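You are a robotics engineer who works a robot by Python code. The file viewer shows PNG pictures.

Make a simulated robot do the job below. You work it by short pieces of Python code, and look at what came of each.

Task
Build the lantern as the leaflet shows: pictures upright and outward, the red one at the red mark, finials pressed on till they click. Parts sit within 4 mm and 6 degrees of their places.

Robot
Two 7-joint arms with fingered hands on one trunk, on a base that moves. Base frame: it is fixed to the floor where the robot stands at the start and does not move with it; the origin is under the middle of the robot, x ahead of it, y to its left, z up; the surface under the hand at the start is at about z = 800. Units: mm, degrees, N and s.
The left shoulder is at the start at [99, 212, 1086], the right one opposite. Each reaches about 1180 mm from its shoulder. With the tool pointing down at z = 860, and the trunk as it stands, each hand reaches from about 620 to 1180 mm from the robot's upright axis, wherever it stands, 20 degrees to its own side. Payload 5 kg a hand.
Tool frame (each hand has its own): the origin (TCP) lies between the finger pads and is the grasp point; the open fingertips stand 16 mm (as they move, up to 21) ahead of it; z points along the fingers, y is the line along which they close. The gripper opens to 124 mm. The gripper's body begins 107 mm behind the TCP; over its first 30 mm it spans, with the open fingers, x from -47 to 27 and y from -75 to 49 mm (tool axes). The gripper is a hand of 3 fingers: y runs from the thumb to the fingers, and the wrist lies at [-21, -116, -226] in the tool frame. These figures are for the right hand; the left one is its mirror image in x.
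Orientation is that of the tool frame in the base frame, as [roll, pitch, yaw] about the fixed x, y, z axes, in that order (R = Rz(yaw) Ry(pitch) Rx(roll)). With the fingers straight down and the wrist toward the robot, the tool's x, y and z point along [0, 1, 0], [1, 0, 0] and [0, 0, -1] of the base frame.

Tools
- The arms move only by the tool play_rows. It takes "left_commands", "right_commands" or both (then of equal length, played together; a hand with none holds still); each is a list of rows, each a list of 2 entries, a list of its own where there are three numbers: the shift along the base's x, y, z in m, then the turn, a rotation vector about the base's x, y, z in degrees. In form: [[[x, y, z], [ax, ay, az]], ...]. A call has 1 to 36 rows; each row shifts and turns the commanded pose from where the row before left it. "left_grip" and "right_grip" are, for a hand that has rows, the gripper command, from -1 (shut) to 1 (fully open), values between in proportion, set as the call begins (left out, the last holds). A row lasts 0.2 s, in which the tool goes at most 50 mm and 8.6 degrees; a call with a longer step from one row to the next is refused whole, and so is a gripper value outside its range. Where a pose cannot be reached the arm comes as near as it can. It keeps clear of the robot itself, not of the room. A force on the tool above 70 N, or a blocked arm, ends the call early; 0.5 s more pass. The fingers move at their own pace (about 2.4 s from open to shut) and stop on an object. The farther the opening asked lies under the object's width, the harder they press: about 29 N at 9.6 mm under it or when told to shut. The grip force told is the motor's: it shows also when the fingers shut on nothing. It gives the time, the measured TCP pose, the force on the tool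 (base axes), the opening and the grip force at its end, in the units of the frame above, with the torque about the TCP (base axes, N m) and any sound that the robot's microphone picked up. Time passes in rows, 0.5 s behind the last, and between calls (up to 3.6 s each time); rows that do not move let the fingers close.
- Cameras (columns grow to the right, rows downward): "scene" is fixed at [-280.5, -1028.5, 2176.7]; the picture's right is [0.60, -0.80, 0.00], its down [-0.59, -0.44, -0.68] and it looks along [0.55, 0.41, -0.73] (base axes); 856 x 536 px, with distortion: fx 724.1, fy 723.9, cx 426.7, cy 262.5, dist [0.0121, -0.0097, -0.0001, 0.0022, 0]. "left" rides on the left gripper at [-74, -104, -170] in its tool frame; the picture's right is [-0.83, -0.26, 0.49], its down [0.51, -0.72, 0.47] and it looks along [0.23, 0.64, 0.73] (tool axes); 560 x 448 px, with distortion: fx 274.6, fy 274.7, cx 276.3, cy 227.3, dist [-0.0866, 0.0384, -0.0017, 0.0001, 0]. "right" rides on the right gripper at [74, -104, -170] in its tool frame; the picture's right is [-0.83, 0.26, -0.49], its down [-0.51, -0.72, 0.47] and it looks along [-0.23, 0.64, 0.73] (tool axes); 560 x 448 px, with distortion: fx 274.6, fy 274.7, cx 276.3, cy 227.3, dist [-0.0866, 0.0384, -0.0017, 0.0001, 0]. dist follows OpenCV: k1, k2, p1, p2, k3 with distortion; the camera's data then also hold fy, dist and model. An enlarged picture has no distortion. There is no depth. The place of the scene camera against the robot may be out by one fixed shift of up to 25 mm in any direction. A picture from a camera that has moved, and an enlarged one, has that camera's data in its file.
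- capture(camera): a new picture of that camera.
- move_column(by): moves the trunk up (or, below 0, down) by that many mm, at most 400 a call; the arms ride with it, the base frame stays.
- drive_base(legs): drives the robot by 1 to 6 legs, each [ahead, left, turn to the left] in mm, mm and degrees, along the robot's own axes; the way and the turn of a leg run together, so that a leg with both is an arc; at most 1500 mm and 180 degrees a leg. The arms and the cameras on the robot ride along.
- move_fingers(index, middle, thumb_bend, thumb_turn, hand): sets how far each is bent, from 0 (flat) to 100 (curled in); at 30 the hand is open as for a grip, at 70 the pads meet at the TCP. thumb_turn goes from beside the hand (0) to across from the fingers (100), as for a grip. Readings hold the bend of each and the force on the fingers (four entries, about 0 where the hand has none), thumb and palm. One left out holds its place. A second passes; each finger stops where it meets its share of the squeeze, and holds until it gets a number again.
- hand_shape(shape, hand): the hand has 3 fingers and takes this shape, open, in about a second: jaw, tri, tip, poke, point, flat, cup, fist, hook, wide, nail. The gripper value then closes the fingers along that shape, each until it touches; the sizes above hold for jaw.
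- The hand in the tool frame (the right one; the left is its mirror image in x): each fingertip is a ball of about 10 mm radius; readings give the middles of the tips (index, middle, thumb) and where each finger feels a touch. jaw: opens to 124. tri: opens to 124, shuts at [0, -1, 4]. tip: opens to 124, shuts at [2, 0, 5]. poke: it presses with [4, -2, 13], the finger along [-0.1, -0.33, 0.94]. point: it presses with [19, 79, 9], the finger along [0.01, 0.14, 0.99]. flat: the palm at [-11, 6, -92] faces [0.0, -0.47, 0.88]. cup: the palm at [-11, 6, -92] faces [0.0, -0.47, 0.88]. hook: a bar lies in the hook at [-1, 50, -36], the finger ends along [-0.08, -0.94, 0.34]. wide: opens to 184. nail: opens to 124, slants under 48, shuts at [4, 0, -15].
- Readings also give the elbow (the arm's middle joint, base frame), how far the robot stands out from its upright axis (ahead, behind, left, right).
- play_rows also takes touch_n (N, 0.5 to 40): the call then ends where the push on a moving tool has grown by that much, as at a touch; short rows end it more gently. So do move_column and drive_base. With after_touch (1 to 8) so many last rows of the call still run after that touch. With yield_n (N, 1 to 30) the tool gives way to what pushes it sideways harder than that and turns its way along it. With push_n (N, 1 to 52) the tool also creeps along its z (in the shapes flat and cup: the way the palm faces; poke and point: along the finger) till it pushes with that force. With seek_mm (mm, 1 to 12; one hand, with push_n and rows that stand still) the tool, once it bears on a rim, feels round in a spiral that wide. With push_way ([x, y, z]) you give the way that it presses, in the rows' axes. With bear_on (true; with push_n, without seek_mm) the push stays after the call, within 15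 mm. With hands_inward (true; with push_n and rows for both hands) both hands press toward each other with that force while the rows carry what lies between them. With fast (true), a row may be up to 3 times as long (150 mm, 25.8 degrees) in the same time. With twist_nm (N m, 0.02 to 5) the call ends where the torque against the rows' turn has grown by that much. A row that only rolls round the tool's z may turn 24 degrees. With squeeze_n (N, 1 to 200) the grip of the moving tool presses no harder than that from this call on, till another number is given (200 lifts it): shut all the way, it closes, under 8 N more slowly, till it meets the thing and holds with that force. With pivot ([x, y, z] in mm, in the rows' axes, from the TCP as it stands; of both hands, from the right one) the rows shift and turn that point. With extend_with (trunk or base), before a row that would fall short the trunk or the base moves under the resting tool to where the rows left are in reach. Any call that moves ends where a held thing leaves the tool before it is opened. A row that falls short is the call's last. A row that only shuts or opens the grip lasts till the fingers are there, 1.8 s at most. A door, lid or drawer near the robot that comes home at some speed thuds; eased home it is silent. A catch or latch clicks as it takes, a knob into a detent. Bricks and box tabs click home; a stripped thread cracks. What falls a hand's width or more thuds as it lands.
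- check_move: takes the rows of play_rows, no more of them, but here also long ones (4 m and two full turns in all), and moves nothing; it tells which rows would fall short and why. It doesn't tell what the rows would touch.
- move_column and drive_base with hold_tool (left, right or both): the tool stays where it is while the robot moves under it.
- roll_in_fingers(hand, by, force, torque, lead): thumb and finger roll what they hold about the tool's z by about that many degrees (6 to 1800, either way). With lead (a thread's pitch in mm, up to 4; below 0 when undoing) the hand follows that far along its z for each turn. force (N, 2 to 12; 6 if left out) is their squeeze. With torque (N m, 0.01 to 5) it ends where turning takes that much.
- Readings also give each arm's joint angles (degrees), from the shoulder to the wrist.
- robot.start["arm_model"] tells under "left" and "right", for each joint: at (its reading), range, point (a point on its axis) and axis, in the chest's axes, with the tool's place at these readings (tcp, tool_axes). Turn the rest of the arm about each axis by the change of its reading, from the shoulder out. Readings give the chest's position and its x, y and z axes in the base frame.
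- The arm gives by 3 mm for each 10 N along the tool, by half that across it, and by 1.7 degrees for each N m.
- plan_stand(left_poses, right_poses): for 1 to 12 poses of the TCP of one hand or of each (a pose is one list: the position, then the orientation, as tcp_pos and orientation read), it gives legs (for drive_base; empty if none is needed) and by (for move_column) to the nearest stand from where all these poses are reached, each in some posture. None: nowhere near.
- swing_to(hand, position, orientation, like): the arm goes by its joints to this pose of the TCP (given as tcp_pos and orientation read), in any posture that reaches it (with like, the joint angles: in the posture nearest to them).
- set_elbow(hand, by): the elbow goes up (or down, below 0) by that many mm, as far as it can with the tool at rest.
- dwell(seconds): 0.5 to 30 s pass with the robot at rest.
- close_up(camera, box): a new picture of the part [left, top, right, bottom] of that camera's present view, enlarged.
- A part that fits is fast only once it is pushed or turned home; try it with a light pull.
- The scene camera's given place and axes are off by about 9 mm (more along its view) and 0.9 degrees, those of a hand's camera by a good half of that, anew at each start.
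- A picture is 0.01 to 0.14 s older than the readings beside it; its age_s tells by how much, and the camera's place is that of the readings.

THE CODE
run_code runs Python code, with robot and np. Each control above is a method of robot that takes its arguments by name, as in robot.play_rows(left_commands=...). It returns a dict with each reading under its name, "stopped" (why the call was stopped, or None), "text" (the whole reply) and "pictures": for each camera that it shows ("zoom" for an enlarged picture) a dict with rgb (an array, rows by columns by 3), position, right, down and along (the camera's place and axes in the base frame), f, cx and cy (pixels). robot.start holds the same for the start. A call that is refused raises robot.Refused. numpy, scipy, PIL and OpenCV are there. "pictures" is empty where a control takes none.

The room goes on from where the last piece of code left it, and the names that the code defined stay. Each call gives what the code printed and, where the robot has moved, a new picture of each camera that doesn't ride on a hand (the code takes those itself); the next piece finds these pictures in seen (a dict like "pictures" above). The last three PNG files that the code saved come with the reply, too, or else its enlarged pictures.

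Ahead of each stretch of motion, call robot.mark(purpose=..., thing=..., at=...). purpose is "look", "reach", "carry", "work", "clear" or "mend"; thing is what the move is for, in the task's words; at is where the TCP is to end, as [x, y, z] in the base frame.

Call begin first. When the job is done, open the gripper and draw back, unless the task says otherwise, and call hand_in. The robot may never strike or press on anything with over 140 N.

Request:
begin()

```text
The code runs in /workdir/runs/start0.
time: 0.0
left_tcp_pos: [732.2, -49.6, 1104.5]
left_orientation: [-180.0, 0.0, 90.1]
left_wrist_force: [0.1, 0.4, 0.0]
left_wrist_torque: [0.02, -0.04, -0.01]
left_width: 123.6
left_gripper_force: 0.1
left_shape: jaw
left_bend: [30.0, 30.0, 30.0, 97.0]
left_finger forces: [0.0, 0.0, 0.0, 0.0, 0.0, 0.1]
left_fingertips: [[-9.3, 71.5, 3.8], [15.5, 72.0, 5.0], [0.0, -72.0, 2.0]]
left_joint angles: [122.6, 18.0, -54.4, 104.5, 54.3, -115.2, 65.8]
left_elbow: [565.0, 329.5, 1076.0]
right_tcp_pos: [451.0, -658.5, 1097.5]
right_orientation: [180.0, 0.1, 89.9]
right_wrist_force: [-0.2, -0.5, 0.9]
right_wrist_torque: [-0.01, -0.02, -0.01]
right_width: 123.7
right_gripper_force: 0.0
right_shape: jaw
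right_bend: [30.0, 30.0, 30.0, 97.0]
right_finger forces: [0.0, 0.1, 0.1, 0.1, 0.0, 0.0]
right_fingertips: [[8.7, 70.6, 4.1], [-16.1, 71.8, 4.3], [0.1, -72.3, 2.0]]
right_joint angles: [22.7, 70.7, 67.4, 111.9, 84.1, -108.6, 4.2]
right_elbow: [82.7, -671.6, 961.2]
trunk travel left (down, up): [-275.0, 288.0]
robot x, y, heading: [-1.6, -0.8, -0.1]
stands out: [828.0, 297.0, 417.0, 771.0]
chest position: [82.7, 0.6, 1097.7]
chest axes: [[0.8074, 0.0, -0.59], [0.0, 1.0, 0.0], [0.59, 0.0, 0.8074]]
at 0 s; pictures: scene
```

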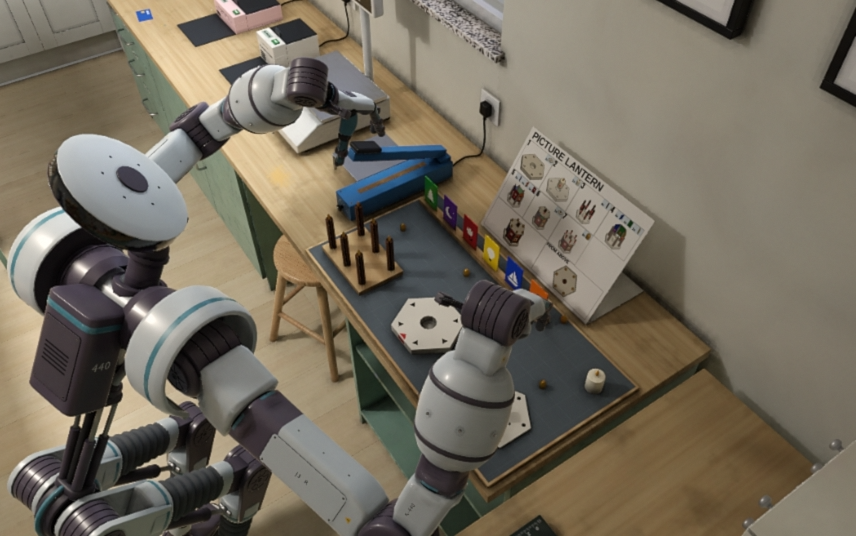

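```python
print(robot.start.keys())
import json
for k,v in robot.start.items():
    if k not in('pictures','text'): print(k, v)
p=robot.start['pictures']['scene']
print({k:v for k,v in p.items() if k!='rgb'})
r=robot.close_up(camera='scene', box=[480,120,660,330])
print(r['text'])
r=robot.close_up(camera='scene', box=[300,160,560,370])
r=robot.close_up(camera='scene', box=[440,280,660,490])
```

```text
dict_keys(['stopped', 'text', 'time', 'left_tcp_pos', 'left_orientation', 'left_wrist_force', 'left_wrist_torque', 'left_width', 'left_gripper_force', 'left_shape', 'left_bend', 'left_finger forces', 'left_fingertips', 'left_joint angles', 'left_elbow', 'right_tcp_pos', 'right_orientation', 'right_wrist_force', 'right_wrist_torque', 'right_width', 'right_gripper_force', 'right_shape', 'right_bend', 'right_finger forces', 'right_fingertips', 'right_joint angles', 'right_elbow', 'trunk travel left (down, up)', 'robot x, y, heading', 'stands out', 'chest position', 'chest axes', 'pictures', 'arm_model'])
stopped None
time 0.0
left_tcp_pos [732.2, -49.6, 1104.5]
left_orientation [-180.0, 0.0, 90.1]
left_wrist_force [0.1, 0.4, 0.0]
left_wrist_torque [0.02, -0.04, -0.01]
left_width 123.6
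left_gripper_force 0.1
left_shape jaw
left_bend [30.0, 30.0, 30.0, 97.0]
left_finger forces [0.0, 0.0, 0.0, 0.0, 0.0, 0.1]
left_fingertips [[-9.3, 71.5, 3.8], [15.5, 72.0, 5.0], [0.0, -72.0, 2.0]]
left_joint angles [122.6, 18.0, -54.4, 104.5, 54.3, -115.2, 65.8]
left_elbow [565.0, 329.5, 1076.0]
right_tcp_pos [451.0, -658.5, 1097.5]
right_orientation [180.0, 0.1, 89.9]
right_wrist_force [-0.2, -0.5, 0.9]
right_wrist_torque [-0.01, -0.02, -0.01]
right_width 123.7
right_gripper_force 0.0
right_shape jaw
right_bend [30.0, 30.0, 30.0, 97.0]
right_finger forces [0.0, 0.1, 0.1, 0.1, 0.0, 0.0]
right_fingertips [[8.7, 70.6, 4.1], [-16.1, 71.8, 4.3], [0.1, -72.3, 2.0]]
right_joint angles [22.7, 70.7, 67.4, 111.9, 84.1, -108.6, 4.2]
right_elbow [82.7, -671.6, 961.2]
trunk travel left (down, up) [-275.0, 288.0]
robot x, y, heading [-1.6, -0.8, -0.1]
stands out [828.0, 297.0, 417.0, 771.0]
chest position [82.7, 0.6, 1097.7]
chest axes [[0.8074, 0.0, -0.59], [0.0, 1.0, 0.0], [0.59, 0.0, 0.8074]]
arm_model {'left': {'at': [122.6, 18.04, -54.36, 104.52, 54.27, -115.17, 65.83], 'range': [[-66.0, 170.0], [-23.0, 147.0], [-147.0, 147.0], [2.0, 144.0], [-164.0, 164.0], [-115.0, 115.0], [-172.0, 172.0]], 'point': [[20.0, 127.9, 0.0], [20.0, 211.7, 0.0], [135.0, 256.2, 73.5], [399.5, 332.1, 267.6], [384.1, 219.2, 358.6], [294.2, -28.7, 502.1], [346.8, -28.7, 486.2]], 'axis': [[0.0, -1.0, 0.0], [-0.5388, 0.0, 0.8424], [-0.801, -0.3096, -0.5123], [0.5898, -0.5541, -0.5874], [0.2996, 0.8257, -0.478], [-0.2643, -0.4095, -0.8731], [-0.9571, 0.0, 0.2898]], 'slides': [False, False, False, False, False, False, False], 'tcp': [520.7, -50.1, 388.3], 'tool_axes': [[0.0, 1.0, -0.0001], [0.8074, 0.0001, 0.59], [0.59, 0.0, -0.8074]]}, 'right': {'at': [22.75, 70.74, 67.45, 111.85, 84.05, -108.64, 4.17], 'range':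 [[-66.0, 170.0], [-23.0, 147.0], [-147.0, 147.0], [2.0, 144.0], [-164.0, 164.0], [-115.0, 115.0], [-172.0, 172.0]], 'point': [[20.0, -128.0, 0.0], [20.0, -211.7, 0.0], [38.3, -347.2, -43.7], [81.6, -674.3, -111.3], [81.5, -700.1, 32.2], [71.9, -679.5, 331.6], [124.5, -679.5, 315.6]], 'axis': [[0.0, -1.0, 0.0], [-0.9222, 0.0, -0.3867], [0.1275, -0.944, -0.3042], [-0.9917, -0.1265, -0.0232], [-0.0321, 0.0687, 0.9971], [0.0212, -0.9974, 0.0694], [0.9571, 0.0002, -0.2898]], 'slides': [False, False, False, False, False, False, False], 'tcp': [298.4, -658.1, 217.8], 'tool_axes': [[-0.0001, 1.0, 0.0002], [0.8074, 0.0, 0.59], [0.59, 0.0002, -0.8074]]}}
{'position': array([ -280.5, -1028.5,  2176.7]), 'right': array([ 0.5966, -0.8026,  0.    ]), 'down': array([-0.5883, -0.4373, -0.6802]), 'along': array([ 0.5459,  0.4058, -0.733 ]), 'f': 724.1, 'cx': 426.7, 'cy': 262.5, 'fy': 723.9, 'dist': array([ 0.0121, -0.0097, -0.0001,  0.0022,  0.    ]), 'model': 'radial', 'age_s': 0.076}
2.56 times; it has an f, cx and cy of its own
at 0 s; pictures: 002_zoom.png, 003_zoom.png, 004_zoom.png
```

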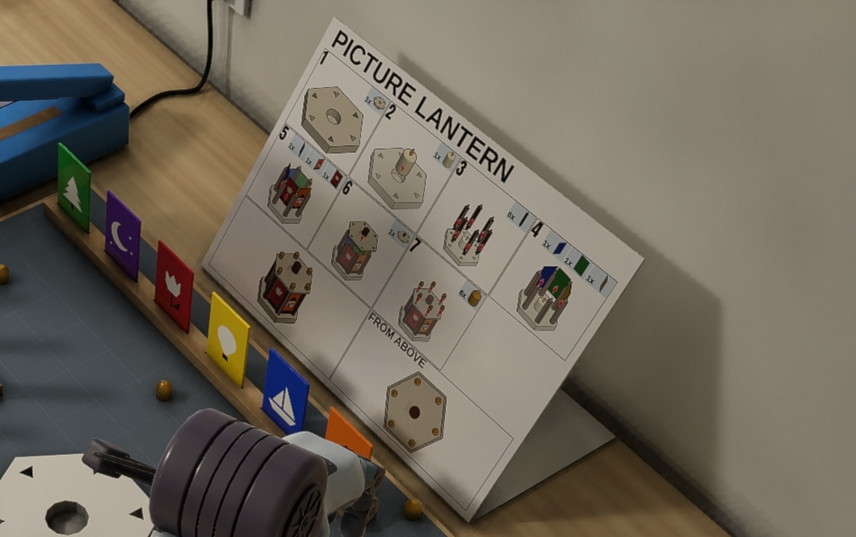

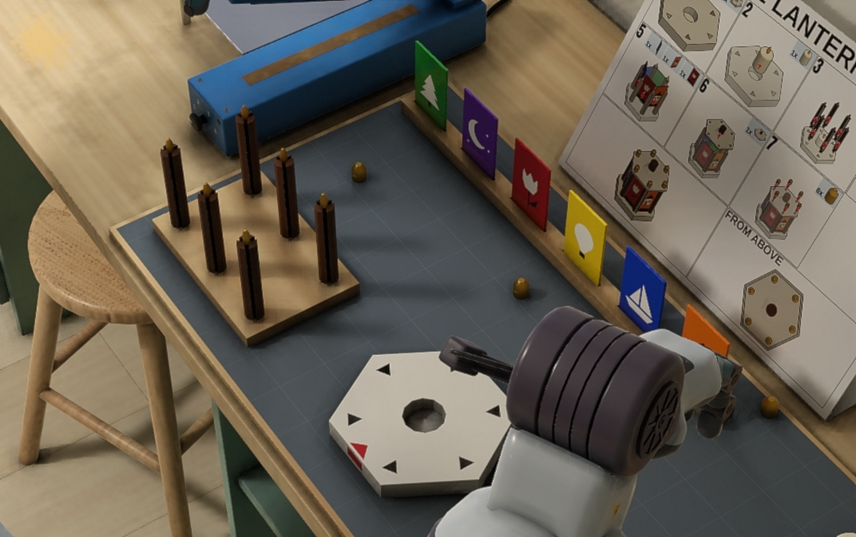

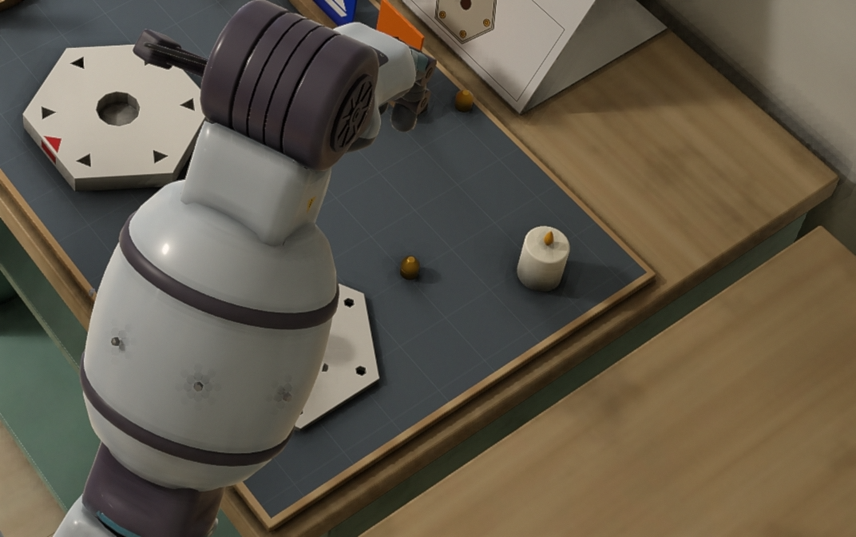

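```python
import cv2
from PIL import Image
def save(p,name):
    Image.fromarray(p['rgb'] if isinstance(p,dict) else p).save(name)
P0={}
for c in ('left','right'):
    r=robot.capture(camera=c)
    P0[c]=r['pictures'][c]
    save(P0[c],f'h_{c}.png')
    print({k:v for k,v in P0[c].items() if k!='rgb'})
r=robot.close_up(camera='scene', box=[540,160,660,280]); save(r['pictures']['zoom'],'z1.png')
```

```text
{'position': array([ 629.7, -124.3, 1273.8]), 'right': array([-0.2604, -0.8308, -0.4921]), 'down': array([-0.7228,  0.5056, -0.4712]), 'along': array([ 0.6402,  0.2329, -0.7321]), 'f': 274.6, 'cx': 276.3, 'cy': 227.3, 'fy': 274.7, 'dist': array([-0.0866,  0.0384, -0.0017,  0.0001,  0.    ]), 'model': 'radial', 'age_s': 0.044}
{'position': array([ 348.5, -583.2, 1268.2]), 'right': array([ 0.2619, -0.8295,  0.4933]), 'down': array([-0.7212, -0.5079, -0.4711]), 'along': array([ 0.6413, -0.2324, -0.7312]), 'f': 274.6, 'cx': 276.3, 'cy': 227.3, 'fy': 274.7, 'dist': array([-0.0866,  0.0384, -0.0017,  0.0001,  0.    ]), 'model': 'radial', 'age_s': 0.025}
at 0 s; pictures: h_left.png, h_right.png, z1.png
```

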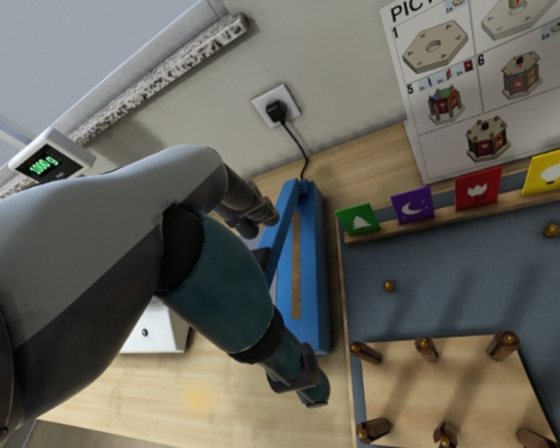

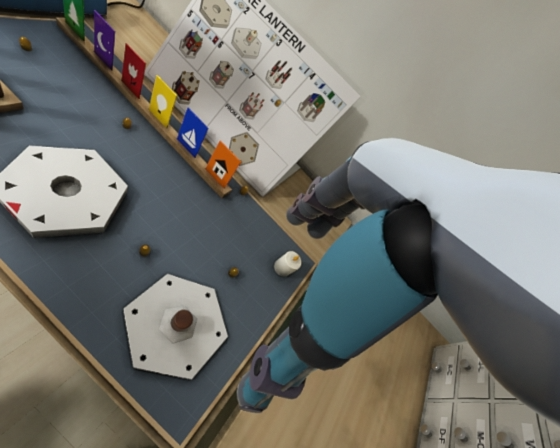

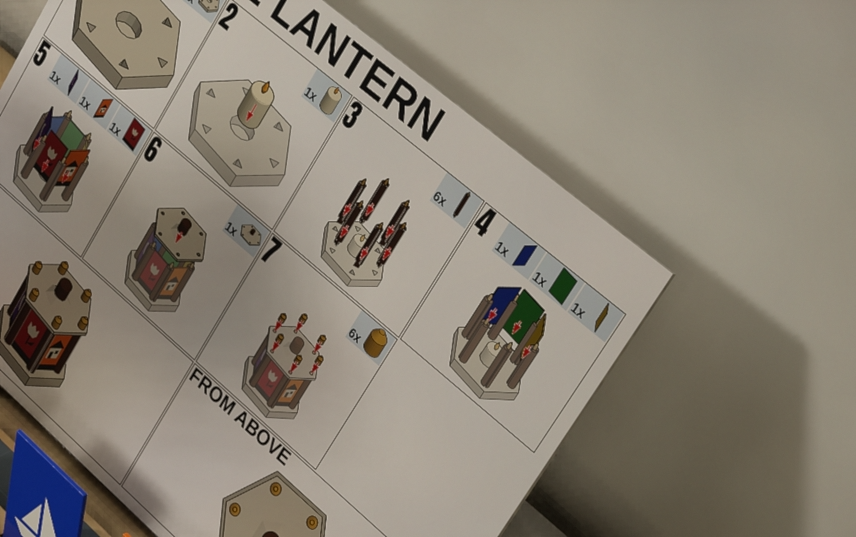

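```python
def zoom(cam,box,name=None,up=1):
    r=robot.close_up(camera=cam, box=box); p=r['pictures']['zoom']
    if name:
        im=p['rgb']
        if up!=1: im=cv2.resize(im,None,fx=up,fy=up,interpolation=cv2.INTER_CUBIC)
        save(im,name)
    return p
p=zoom('scene',[595,198,655,258],'a.png',1.5); print(p['rgb'].shape,p['f'])
p=zoom('scene',[495,165,555,225],'b.png',1.5)
p=zoom('scene',[495,200,585,260],'c.png',1.5)
```

```text
(537, 856, 3) 6489.2
at 0 s; pictures: a.png, b.png, c.png
```

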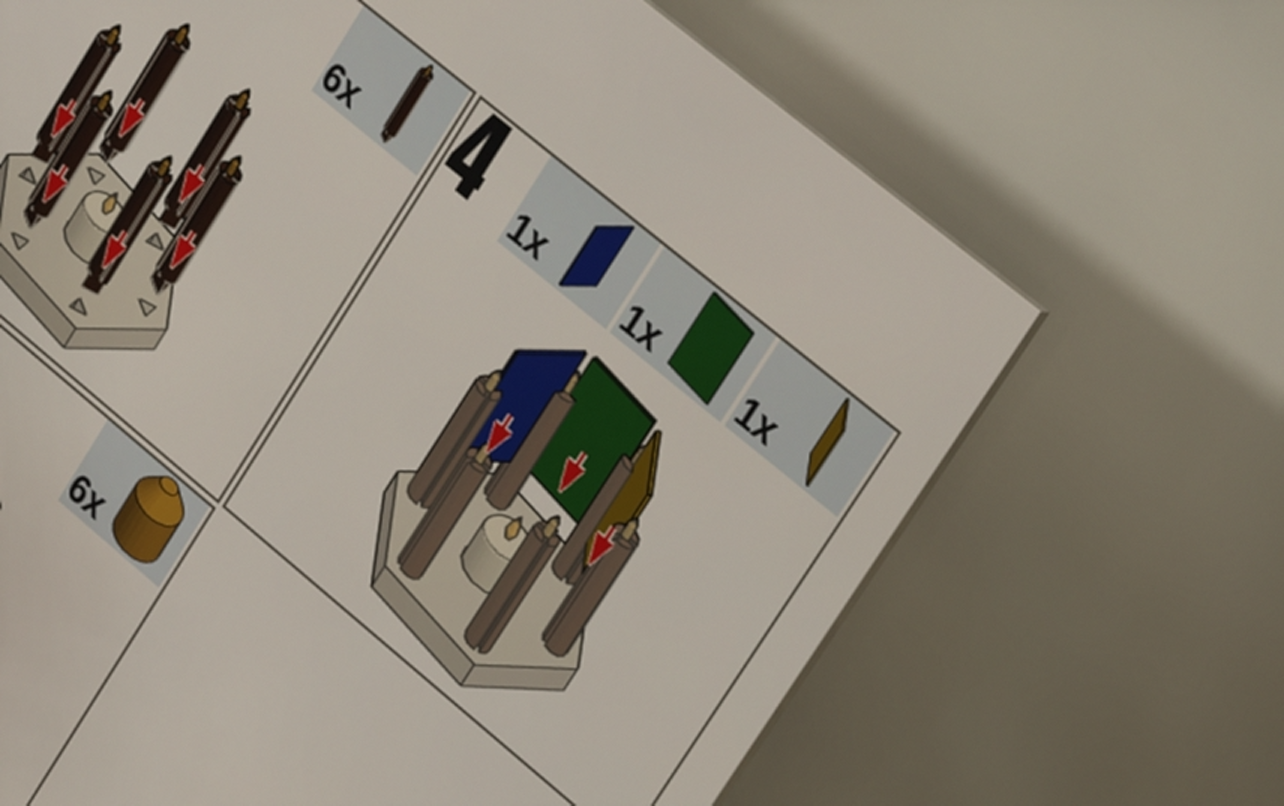

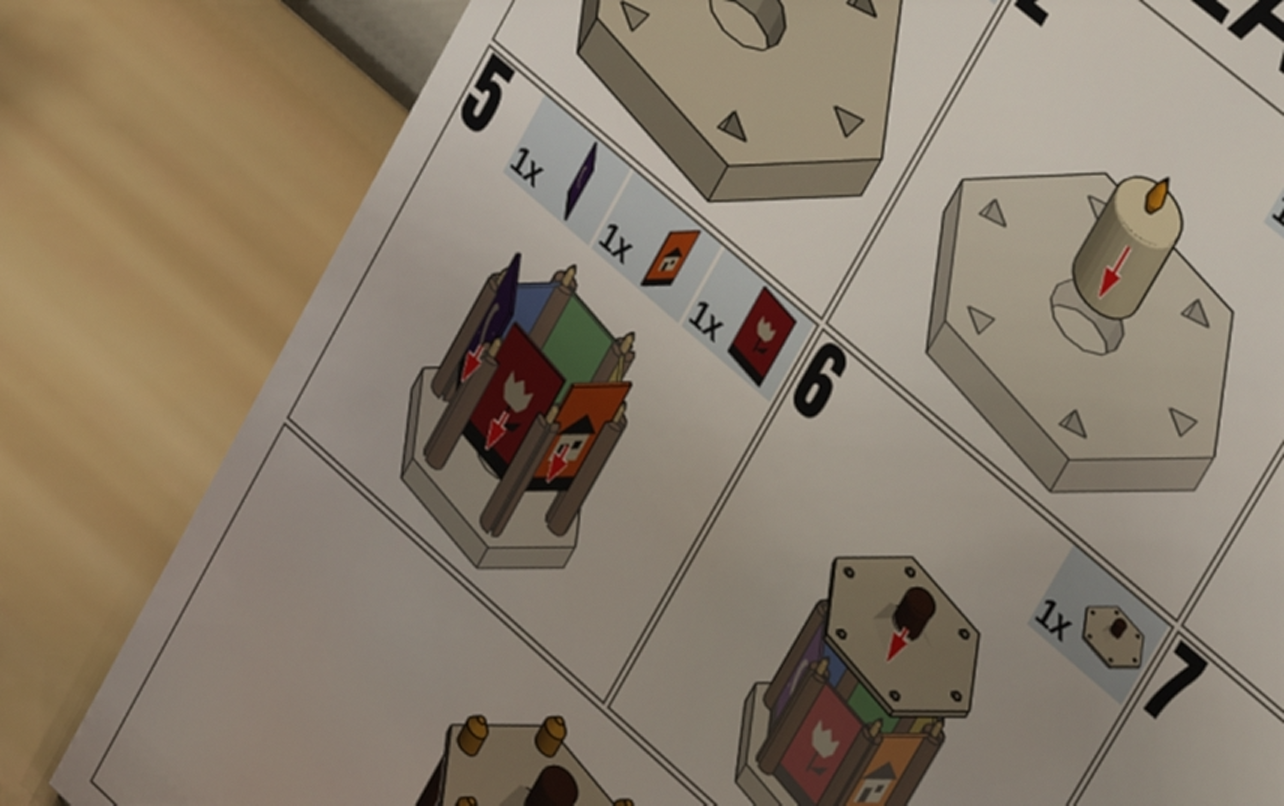

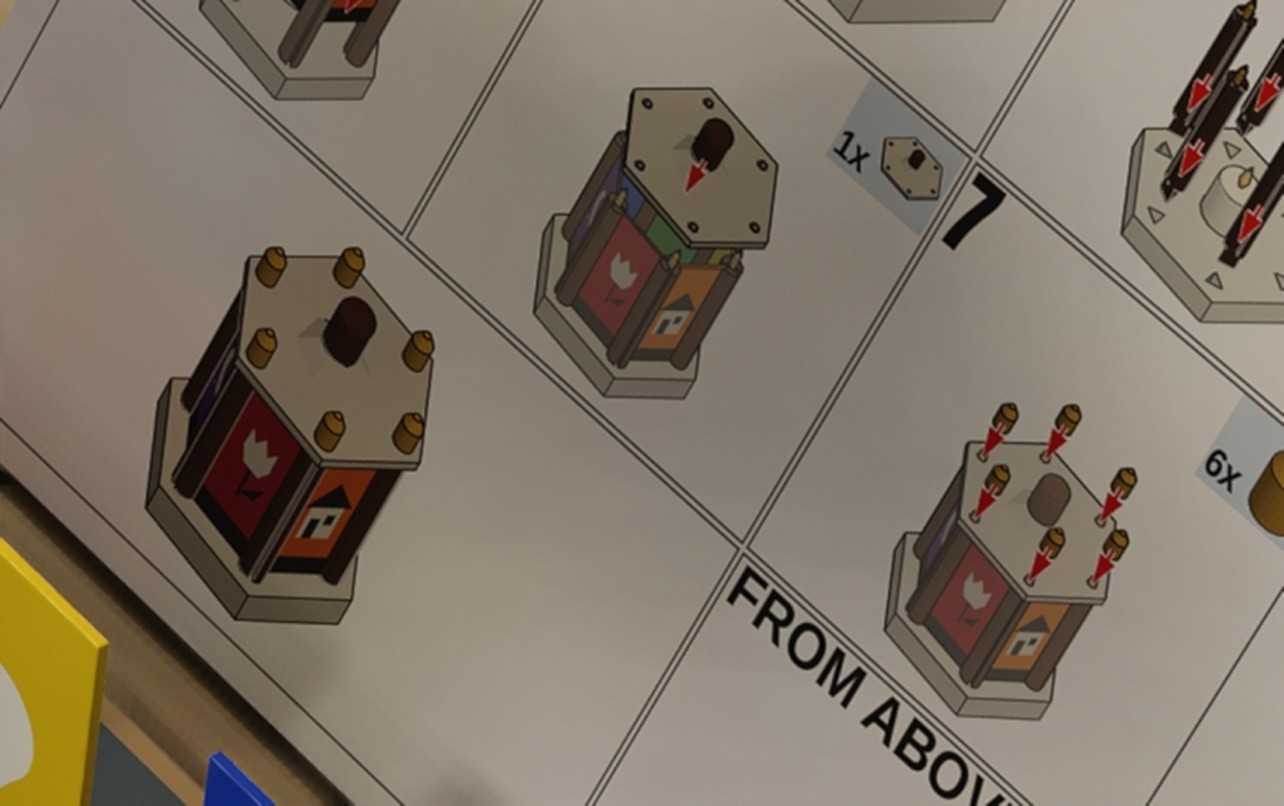

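```python
Z={}
Z['posts']=zoom('scene',[305,195,425,300],'a.png',1.5)
Z['base']=zoom('scene',[380,285,480,360],'b.png',1.5)
Z['lposts']=zoom('left',[340,300,560,448],'c.png',2)
```

```text
at 0 s; pictures: a.png, b.png, c.png
```

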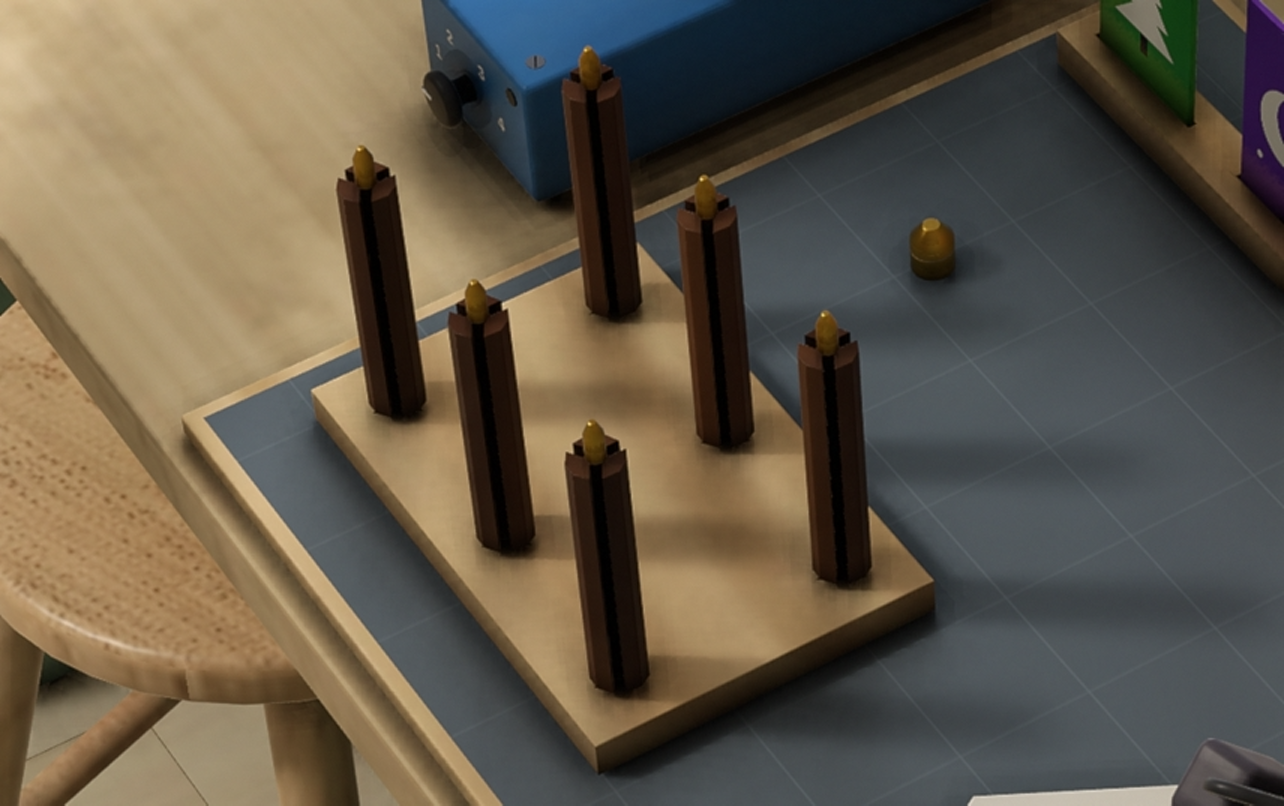

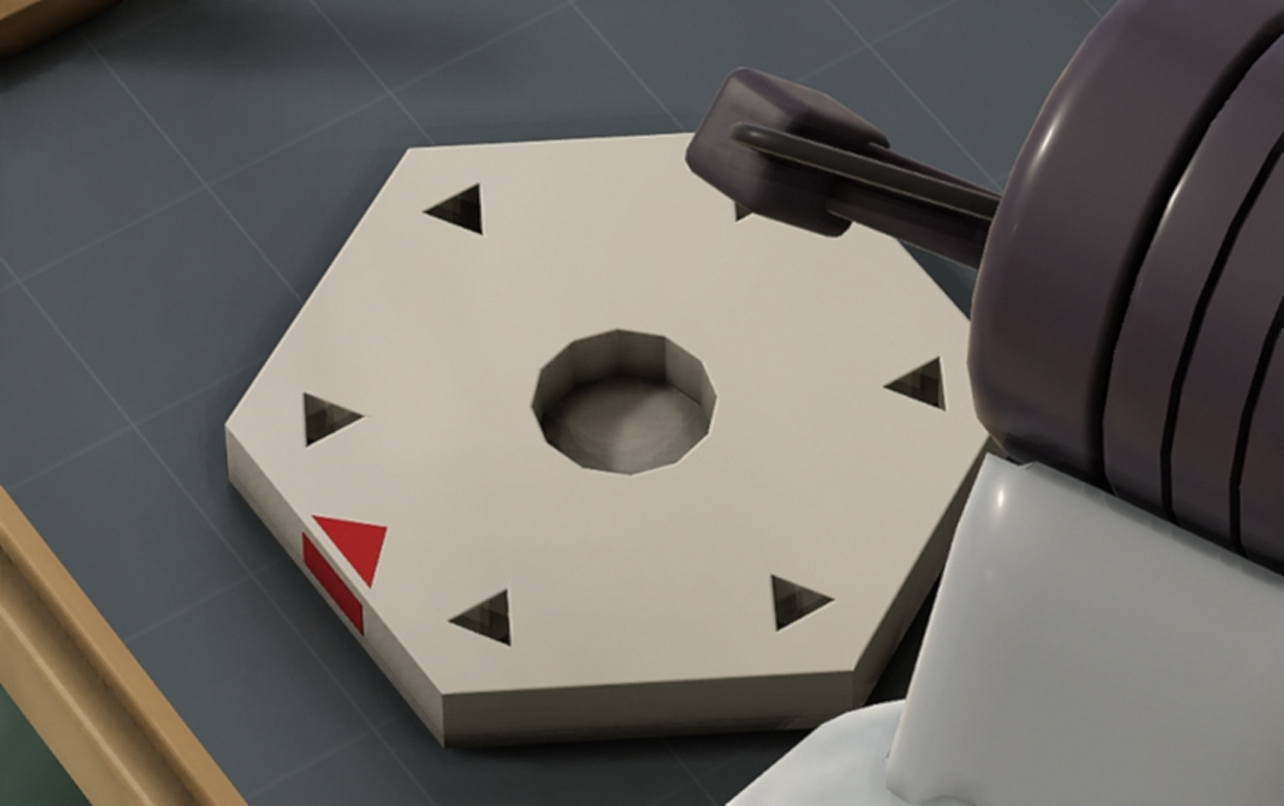

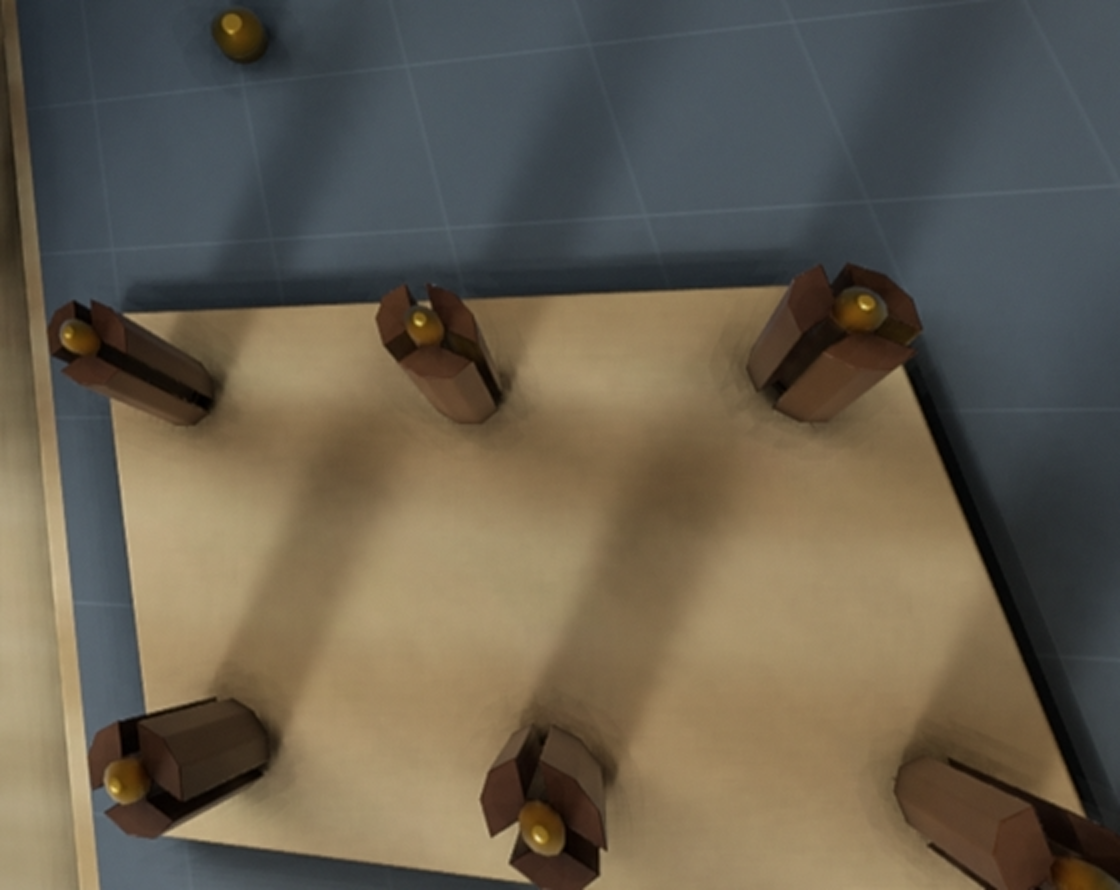

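```python
from scipy.spatial.transform import Rotation as Rot
from scipy.optimize import least_squares
np.set_printoptions(precision=2,suppress=True,linewidth=160)
for k in Z: print(k,{a:b for a,b in Z[k].items() if a!='rgb'},Z[k]['rgb'].shape)
Z['rbase']=zoom('right',[0,130,140,250],'a.png',2)
Z['rroof']=zoom('right',[110,230,320,390],'b.png',2)
Z['rpan']=zoom('right',[50,0,270,210],'c.png',2)
for k in ('rbase','rroof','rpan'): print(k,{a:b for a,b in Z[k].items() if a!='rgb'},Z[k]['rgb'].shape)
```

```text
posts {'position': array([ -280.5, -1028.5,  2176.7]), 'right': array([ 0.6, -0.8,  0. ]), 'down': array([-0.59, -0.44, -0.68]), 'along': array([ 0.55,  0.41, -0.73]), 'f': 3698.0, 'cx': 743.3, 'cy': 344.9, 'age_s': 0.076} (537, 856, 3)
base {'position': array([ -280.5, -1028.5,  2176.7]), 'right': array([ 0.6, -0.8,  0. ]), 'down': array([-0.59, -0.44, -0.68]), 'along': array([ 0.55,  0.41, -0.73]), 'f': 5177.3, 'cx': 404.6, 'cy': -161.1, 'age_s': 0.076} (537, 856, 3)
lposts {'position': array([ 629.7, -124.3, 1273.8]), 'right': array([-0.26, -0.83, -0.49]), 'down': array([-0.72,  0.51, -0.47]), 'along': array([ 0.64,  0.23, -0.73]), 'f': 657.4, 'cx': -154.3, 'cy': -127.3, 'age_s': 0.044} (445, 560, 3)
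rbase {'position': array([ 348.5, -583.2, 1268.2]), 'right': array([ 0.26, -0.83,  0.49]), 'down': array([-0.72, -0.51, -0.47]), 'along': array([ 0.64, -0.23, -0.73]), 'f': 971.5, 'cx': 1040.3, 'cy': 358.9, 'age_s': 0.025} (445, 560, 3)
rroof {'position': array([ 348.5, -583.2, 1268.2]), 'right': array([ 0.26, -0.83,  0.49]), 'down': array([-0.72, -0.51, -0.47]), 'along': array([ 0.64, -0.23, -0.73]), 'f': 700.2, 'cx': 444.9, 'cy': 1.1, 'age_s': 0.025} (445, 560, 3)
rpan {'position': array([ 348.5, -583.2, 1268.2]), 'right': array([ 0.26, -0.83,  0.49]), 'down': array([-0.72, -0.51, -0.47]), 'along': array([ 0.64, -0.23, -0.73]), 'f': 555.6, 'cx': 526.5, 'cy': 480.3, 'age_s': 0.025} (445, 560, 3)
at 0 s; pictures: a.png, b.png, c.png
```

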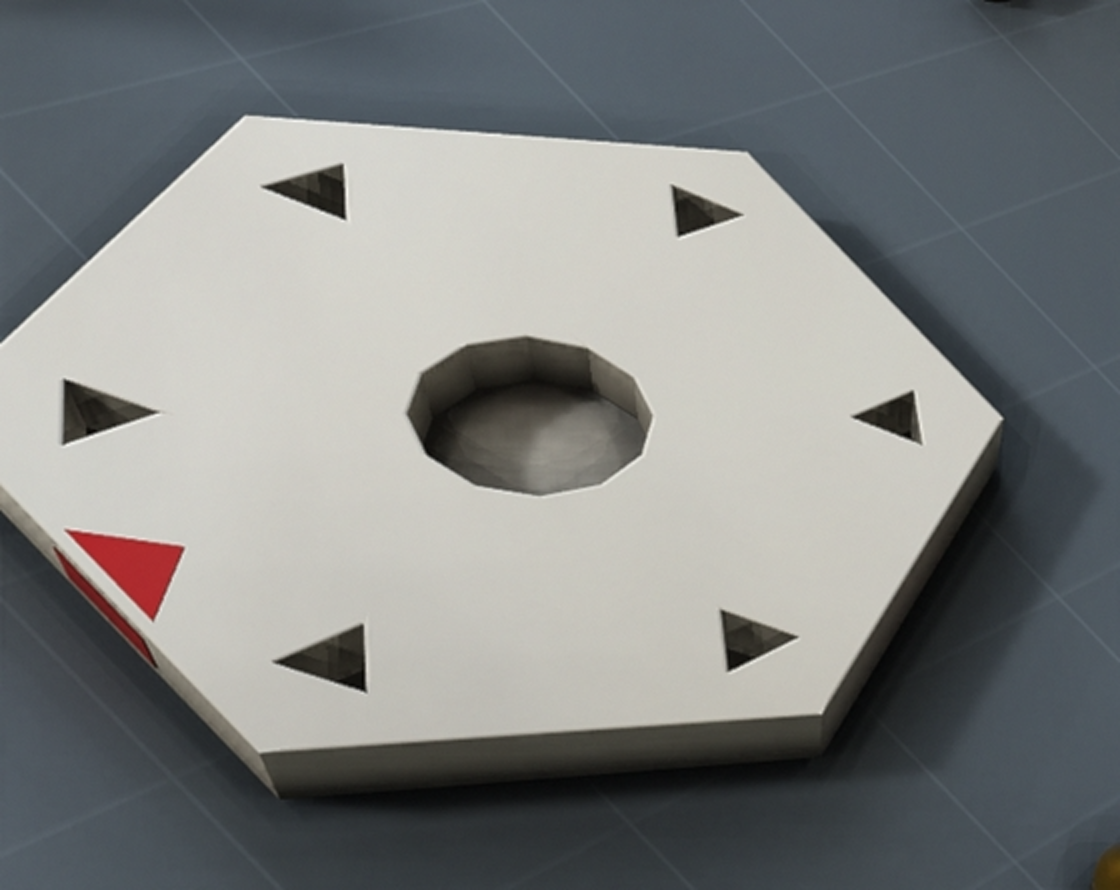

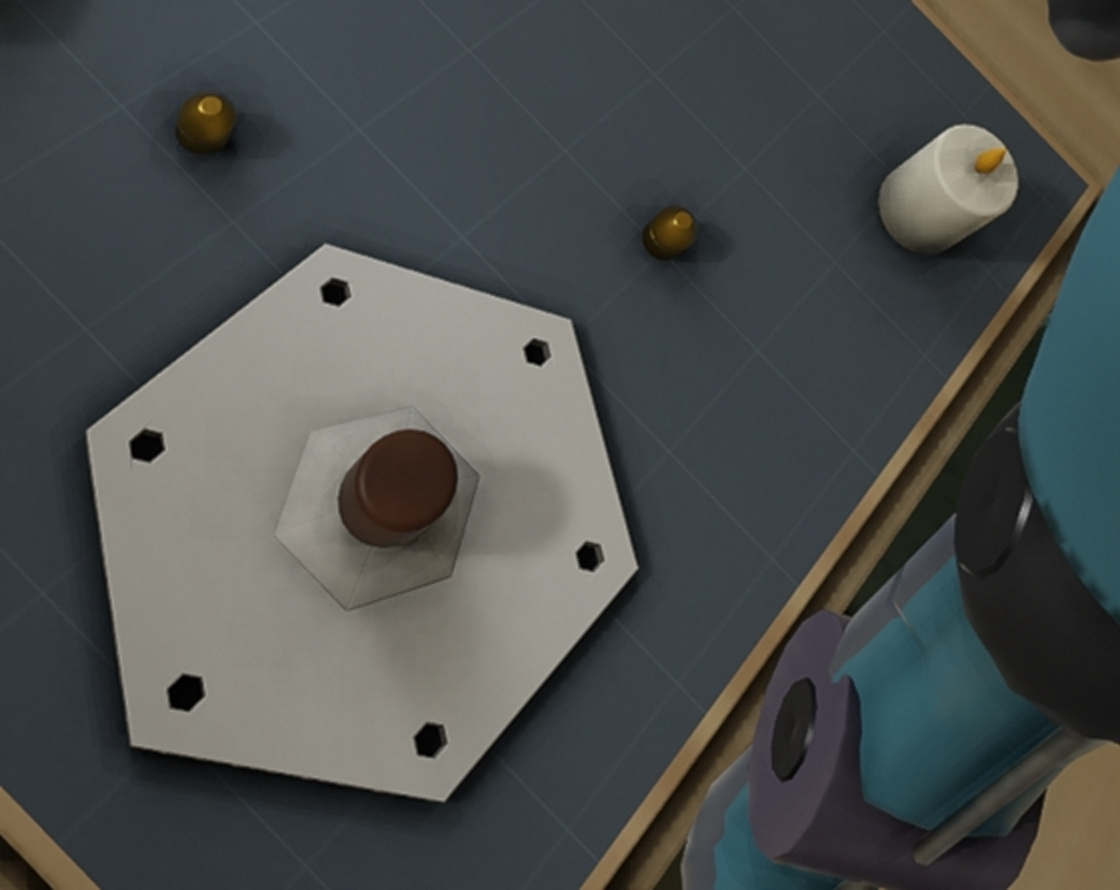

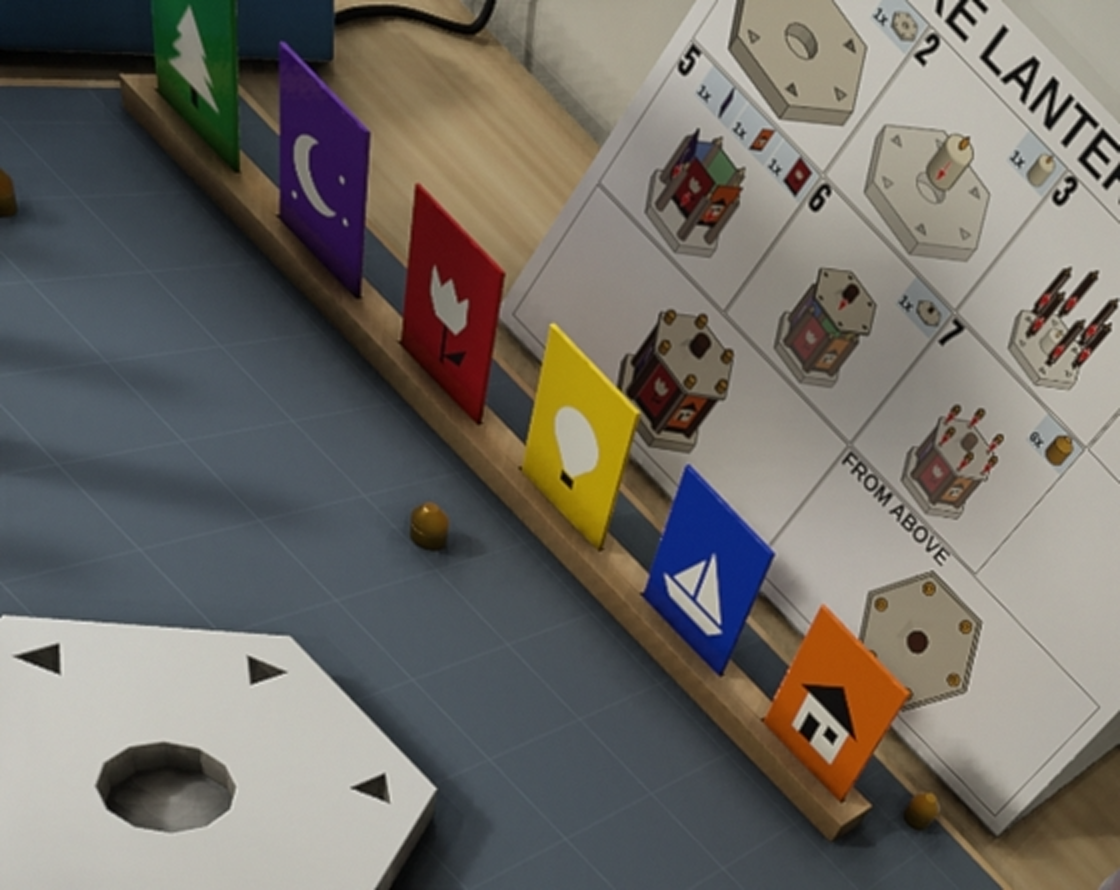

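```python
def camR(p): 
    R=np.array([p['right'],p['down'],p['along']],float).T
    u,s,vt=np.linalg.svd(R); return u@vt
def Kof(p): return np.array([[p['f'],0,p['cx']],[0,p.get('fy',p['f']),p['cy']],[0,0,1.]])
def Dof(p): return np.array(p['dist'],float) if 'dist' in p else np.zeros(5)
def proj(p,X,pose=None):
    R,t=pose if pose is not None else (camR(p),np.array(p['position'],float))
    X=np.asarray(X,float); sh=X.shape
    c=(X.reshape(-1,3)-t)@R
    x=c[:,0]/c[:,2]; y=c[:,1]/c[:,2]
    k1,k2,p1,p2,k3=Dof(p); r2=x*x+y*y
    d=1+k1*r2+k2*r2**2+k3*r2**3
    xd=x*d+2*p1*x*y+p2*(r2+2*x*x); yd=y*d+p1*(r2+2*y*y)+2*p2*x*y
    K=Kof(p)
    return np.stack([K[0,0]*xd+K[0,2],K[1,1]*yd+K[1,2]],1).reshape(sh[:-1]+(2,))
def ray(p,uv,pose=None):
    R,t=pose if pose is not None else (camR(p),np.array(p['position'],float))
    n=cv2.undistortPointsIter(np.array(uv,float).reshape(-1,1,2),Kof(p),Dof(p),None,None,(3,50,1e-9)).reshape(-1,2)
    d=np.c_[n,np.ones(len(n))]@R.T
    return t,d/np.linalg.norm(d,axis=1,keepdims=True)
def onz(p,uv,z,pose=None):
    t,d=ray(p,uv,pose); X=t+d*((z-t[2])/d[:,2])[:,None]
    return X if np.ndim(uv)>1 else X[0]
def tri(obs):
    A=np.zeros((3,3));b=np.zeros(3);L=[]
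    for o in obs:
        t,d=ray(*o); d=d[0]; M=np.eye(3)-np.outer(d,d); A+=M;b+=M@t;L.append((M,t))
    X=np.linalg.solve(A,b); return X,[float(np.linalg.norm(M@(X-t))) for M,t in L]
def un(uv,up): return (np.array(uv,float)+0.5)/up-0.5
def topview(p,z,x0,x1,y0,y1,s=1.0,pose=None):
    xs=np.arange(x1,x0,-1/s); ys=np.arange(y1,y0,-1/s)
    X=np.stack(np.broadcast_arrays(xs[:,None],ys[None,:],z),-1)
    uv=proj(p,X,pose).astype(np.float32)
    return cv2.remap(p['rgb'],uv[...,0],uv[...,1],cv2.INTER_CUBIC)
sb=[(409,148),(225,427),(443,694),(854,670)]; rb=[(246,116),None,(261,752),(823,713)]
for a,b in zip(sb,rb):
    if b: print(tri([(Z['base'],un(a,1.5)),(Z['rbase'],un(b,2))]))
sp=[(589,47),(705,176),(826,311),(361,146),(474,280)]; lp=[(69,329),(418,316),(866,301),(113,785),(541,838)]
for a,b in zip(sp,lp): print(tri([(Z['posts'],un(a,1.5)),(Z['lposts'],un(b,2))]))
print('finial1',tri([(Z['posts'],un((931,225),1.5)),(Z['lposts'],un((232,24),2))]))
Z['all']=zoom('scene',[295,180,650,500])
save(topview(Z['all'],806,350,1100,-850,50,1.2),'a.png')
save(topview(P0['right'],806,350,1100,-850,50,1.2),'b.png')
```

```text
(array([ 515.17, -388.41,  971.23]), [7.229875018708932, 7.229875018708907])
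(array([ 488.07, -400.91,  826.84]), [13.283882190885942, 13.283882190885931])
(array([ 600.75, -431.96,  722.35]), [9.886326885039873, 9.8863268850399])
(array([714.92, -59.05, 922.75]), [8.143050888685242, 8.143050888685128])
(array([ 688.87, -131.37,  922.98]), [7.873498497342222, 7.873498497342255])
(array([ 661.75, -204.38,  925.14]), [7.580985158045787, 7.580985158045722])
(array([630.72, -32.36, 929.78]), [9.07742200976315, 9.077422009763259])
(array([ 604.81, -103.55,  928.77]), [9.128744205273343, 9.128744205273463])
finial1 (array([ 809.37, -128.78,  803.47]), [7.320003740190393, 7.320003740190659])
at 0 s; pictures: a.png, b.png
```

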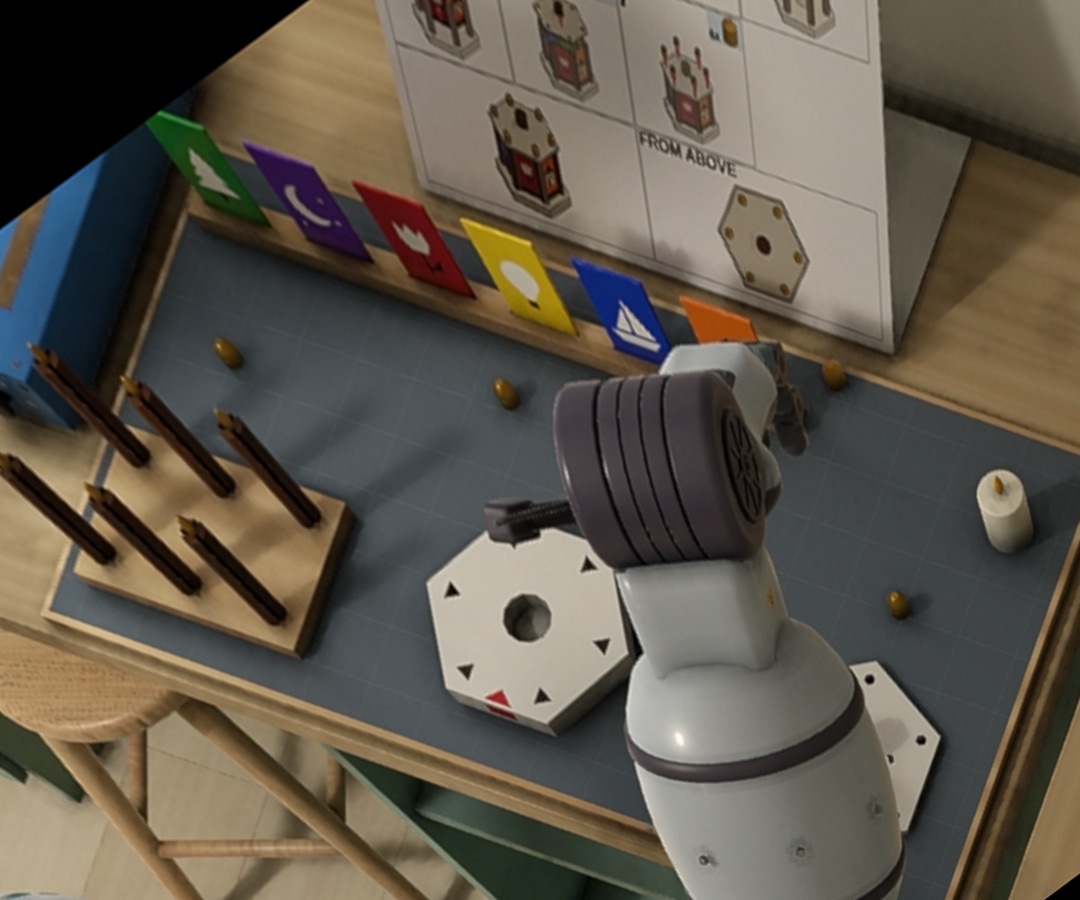

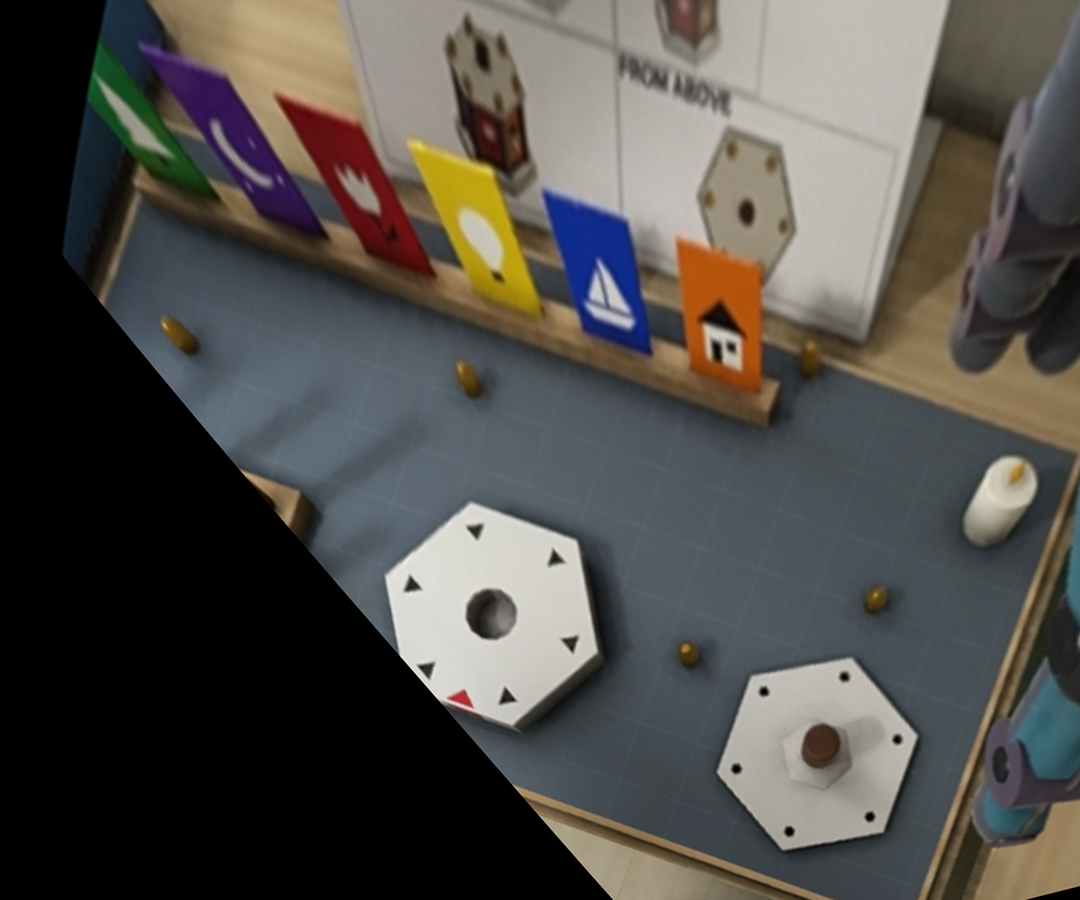

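```python
Z['lpan']=zoom('left',[330,130,560,310],'a.png',2)
Z['span']=zoom('scene',[410,165,520,270],'b.png',1.5)
Z['span2']=zoom('scene',[480,235,590,340],'c.png',1.5)
```

```text
at 0 s; pictures: a.png, b.png, c.png
```

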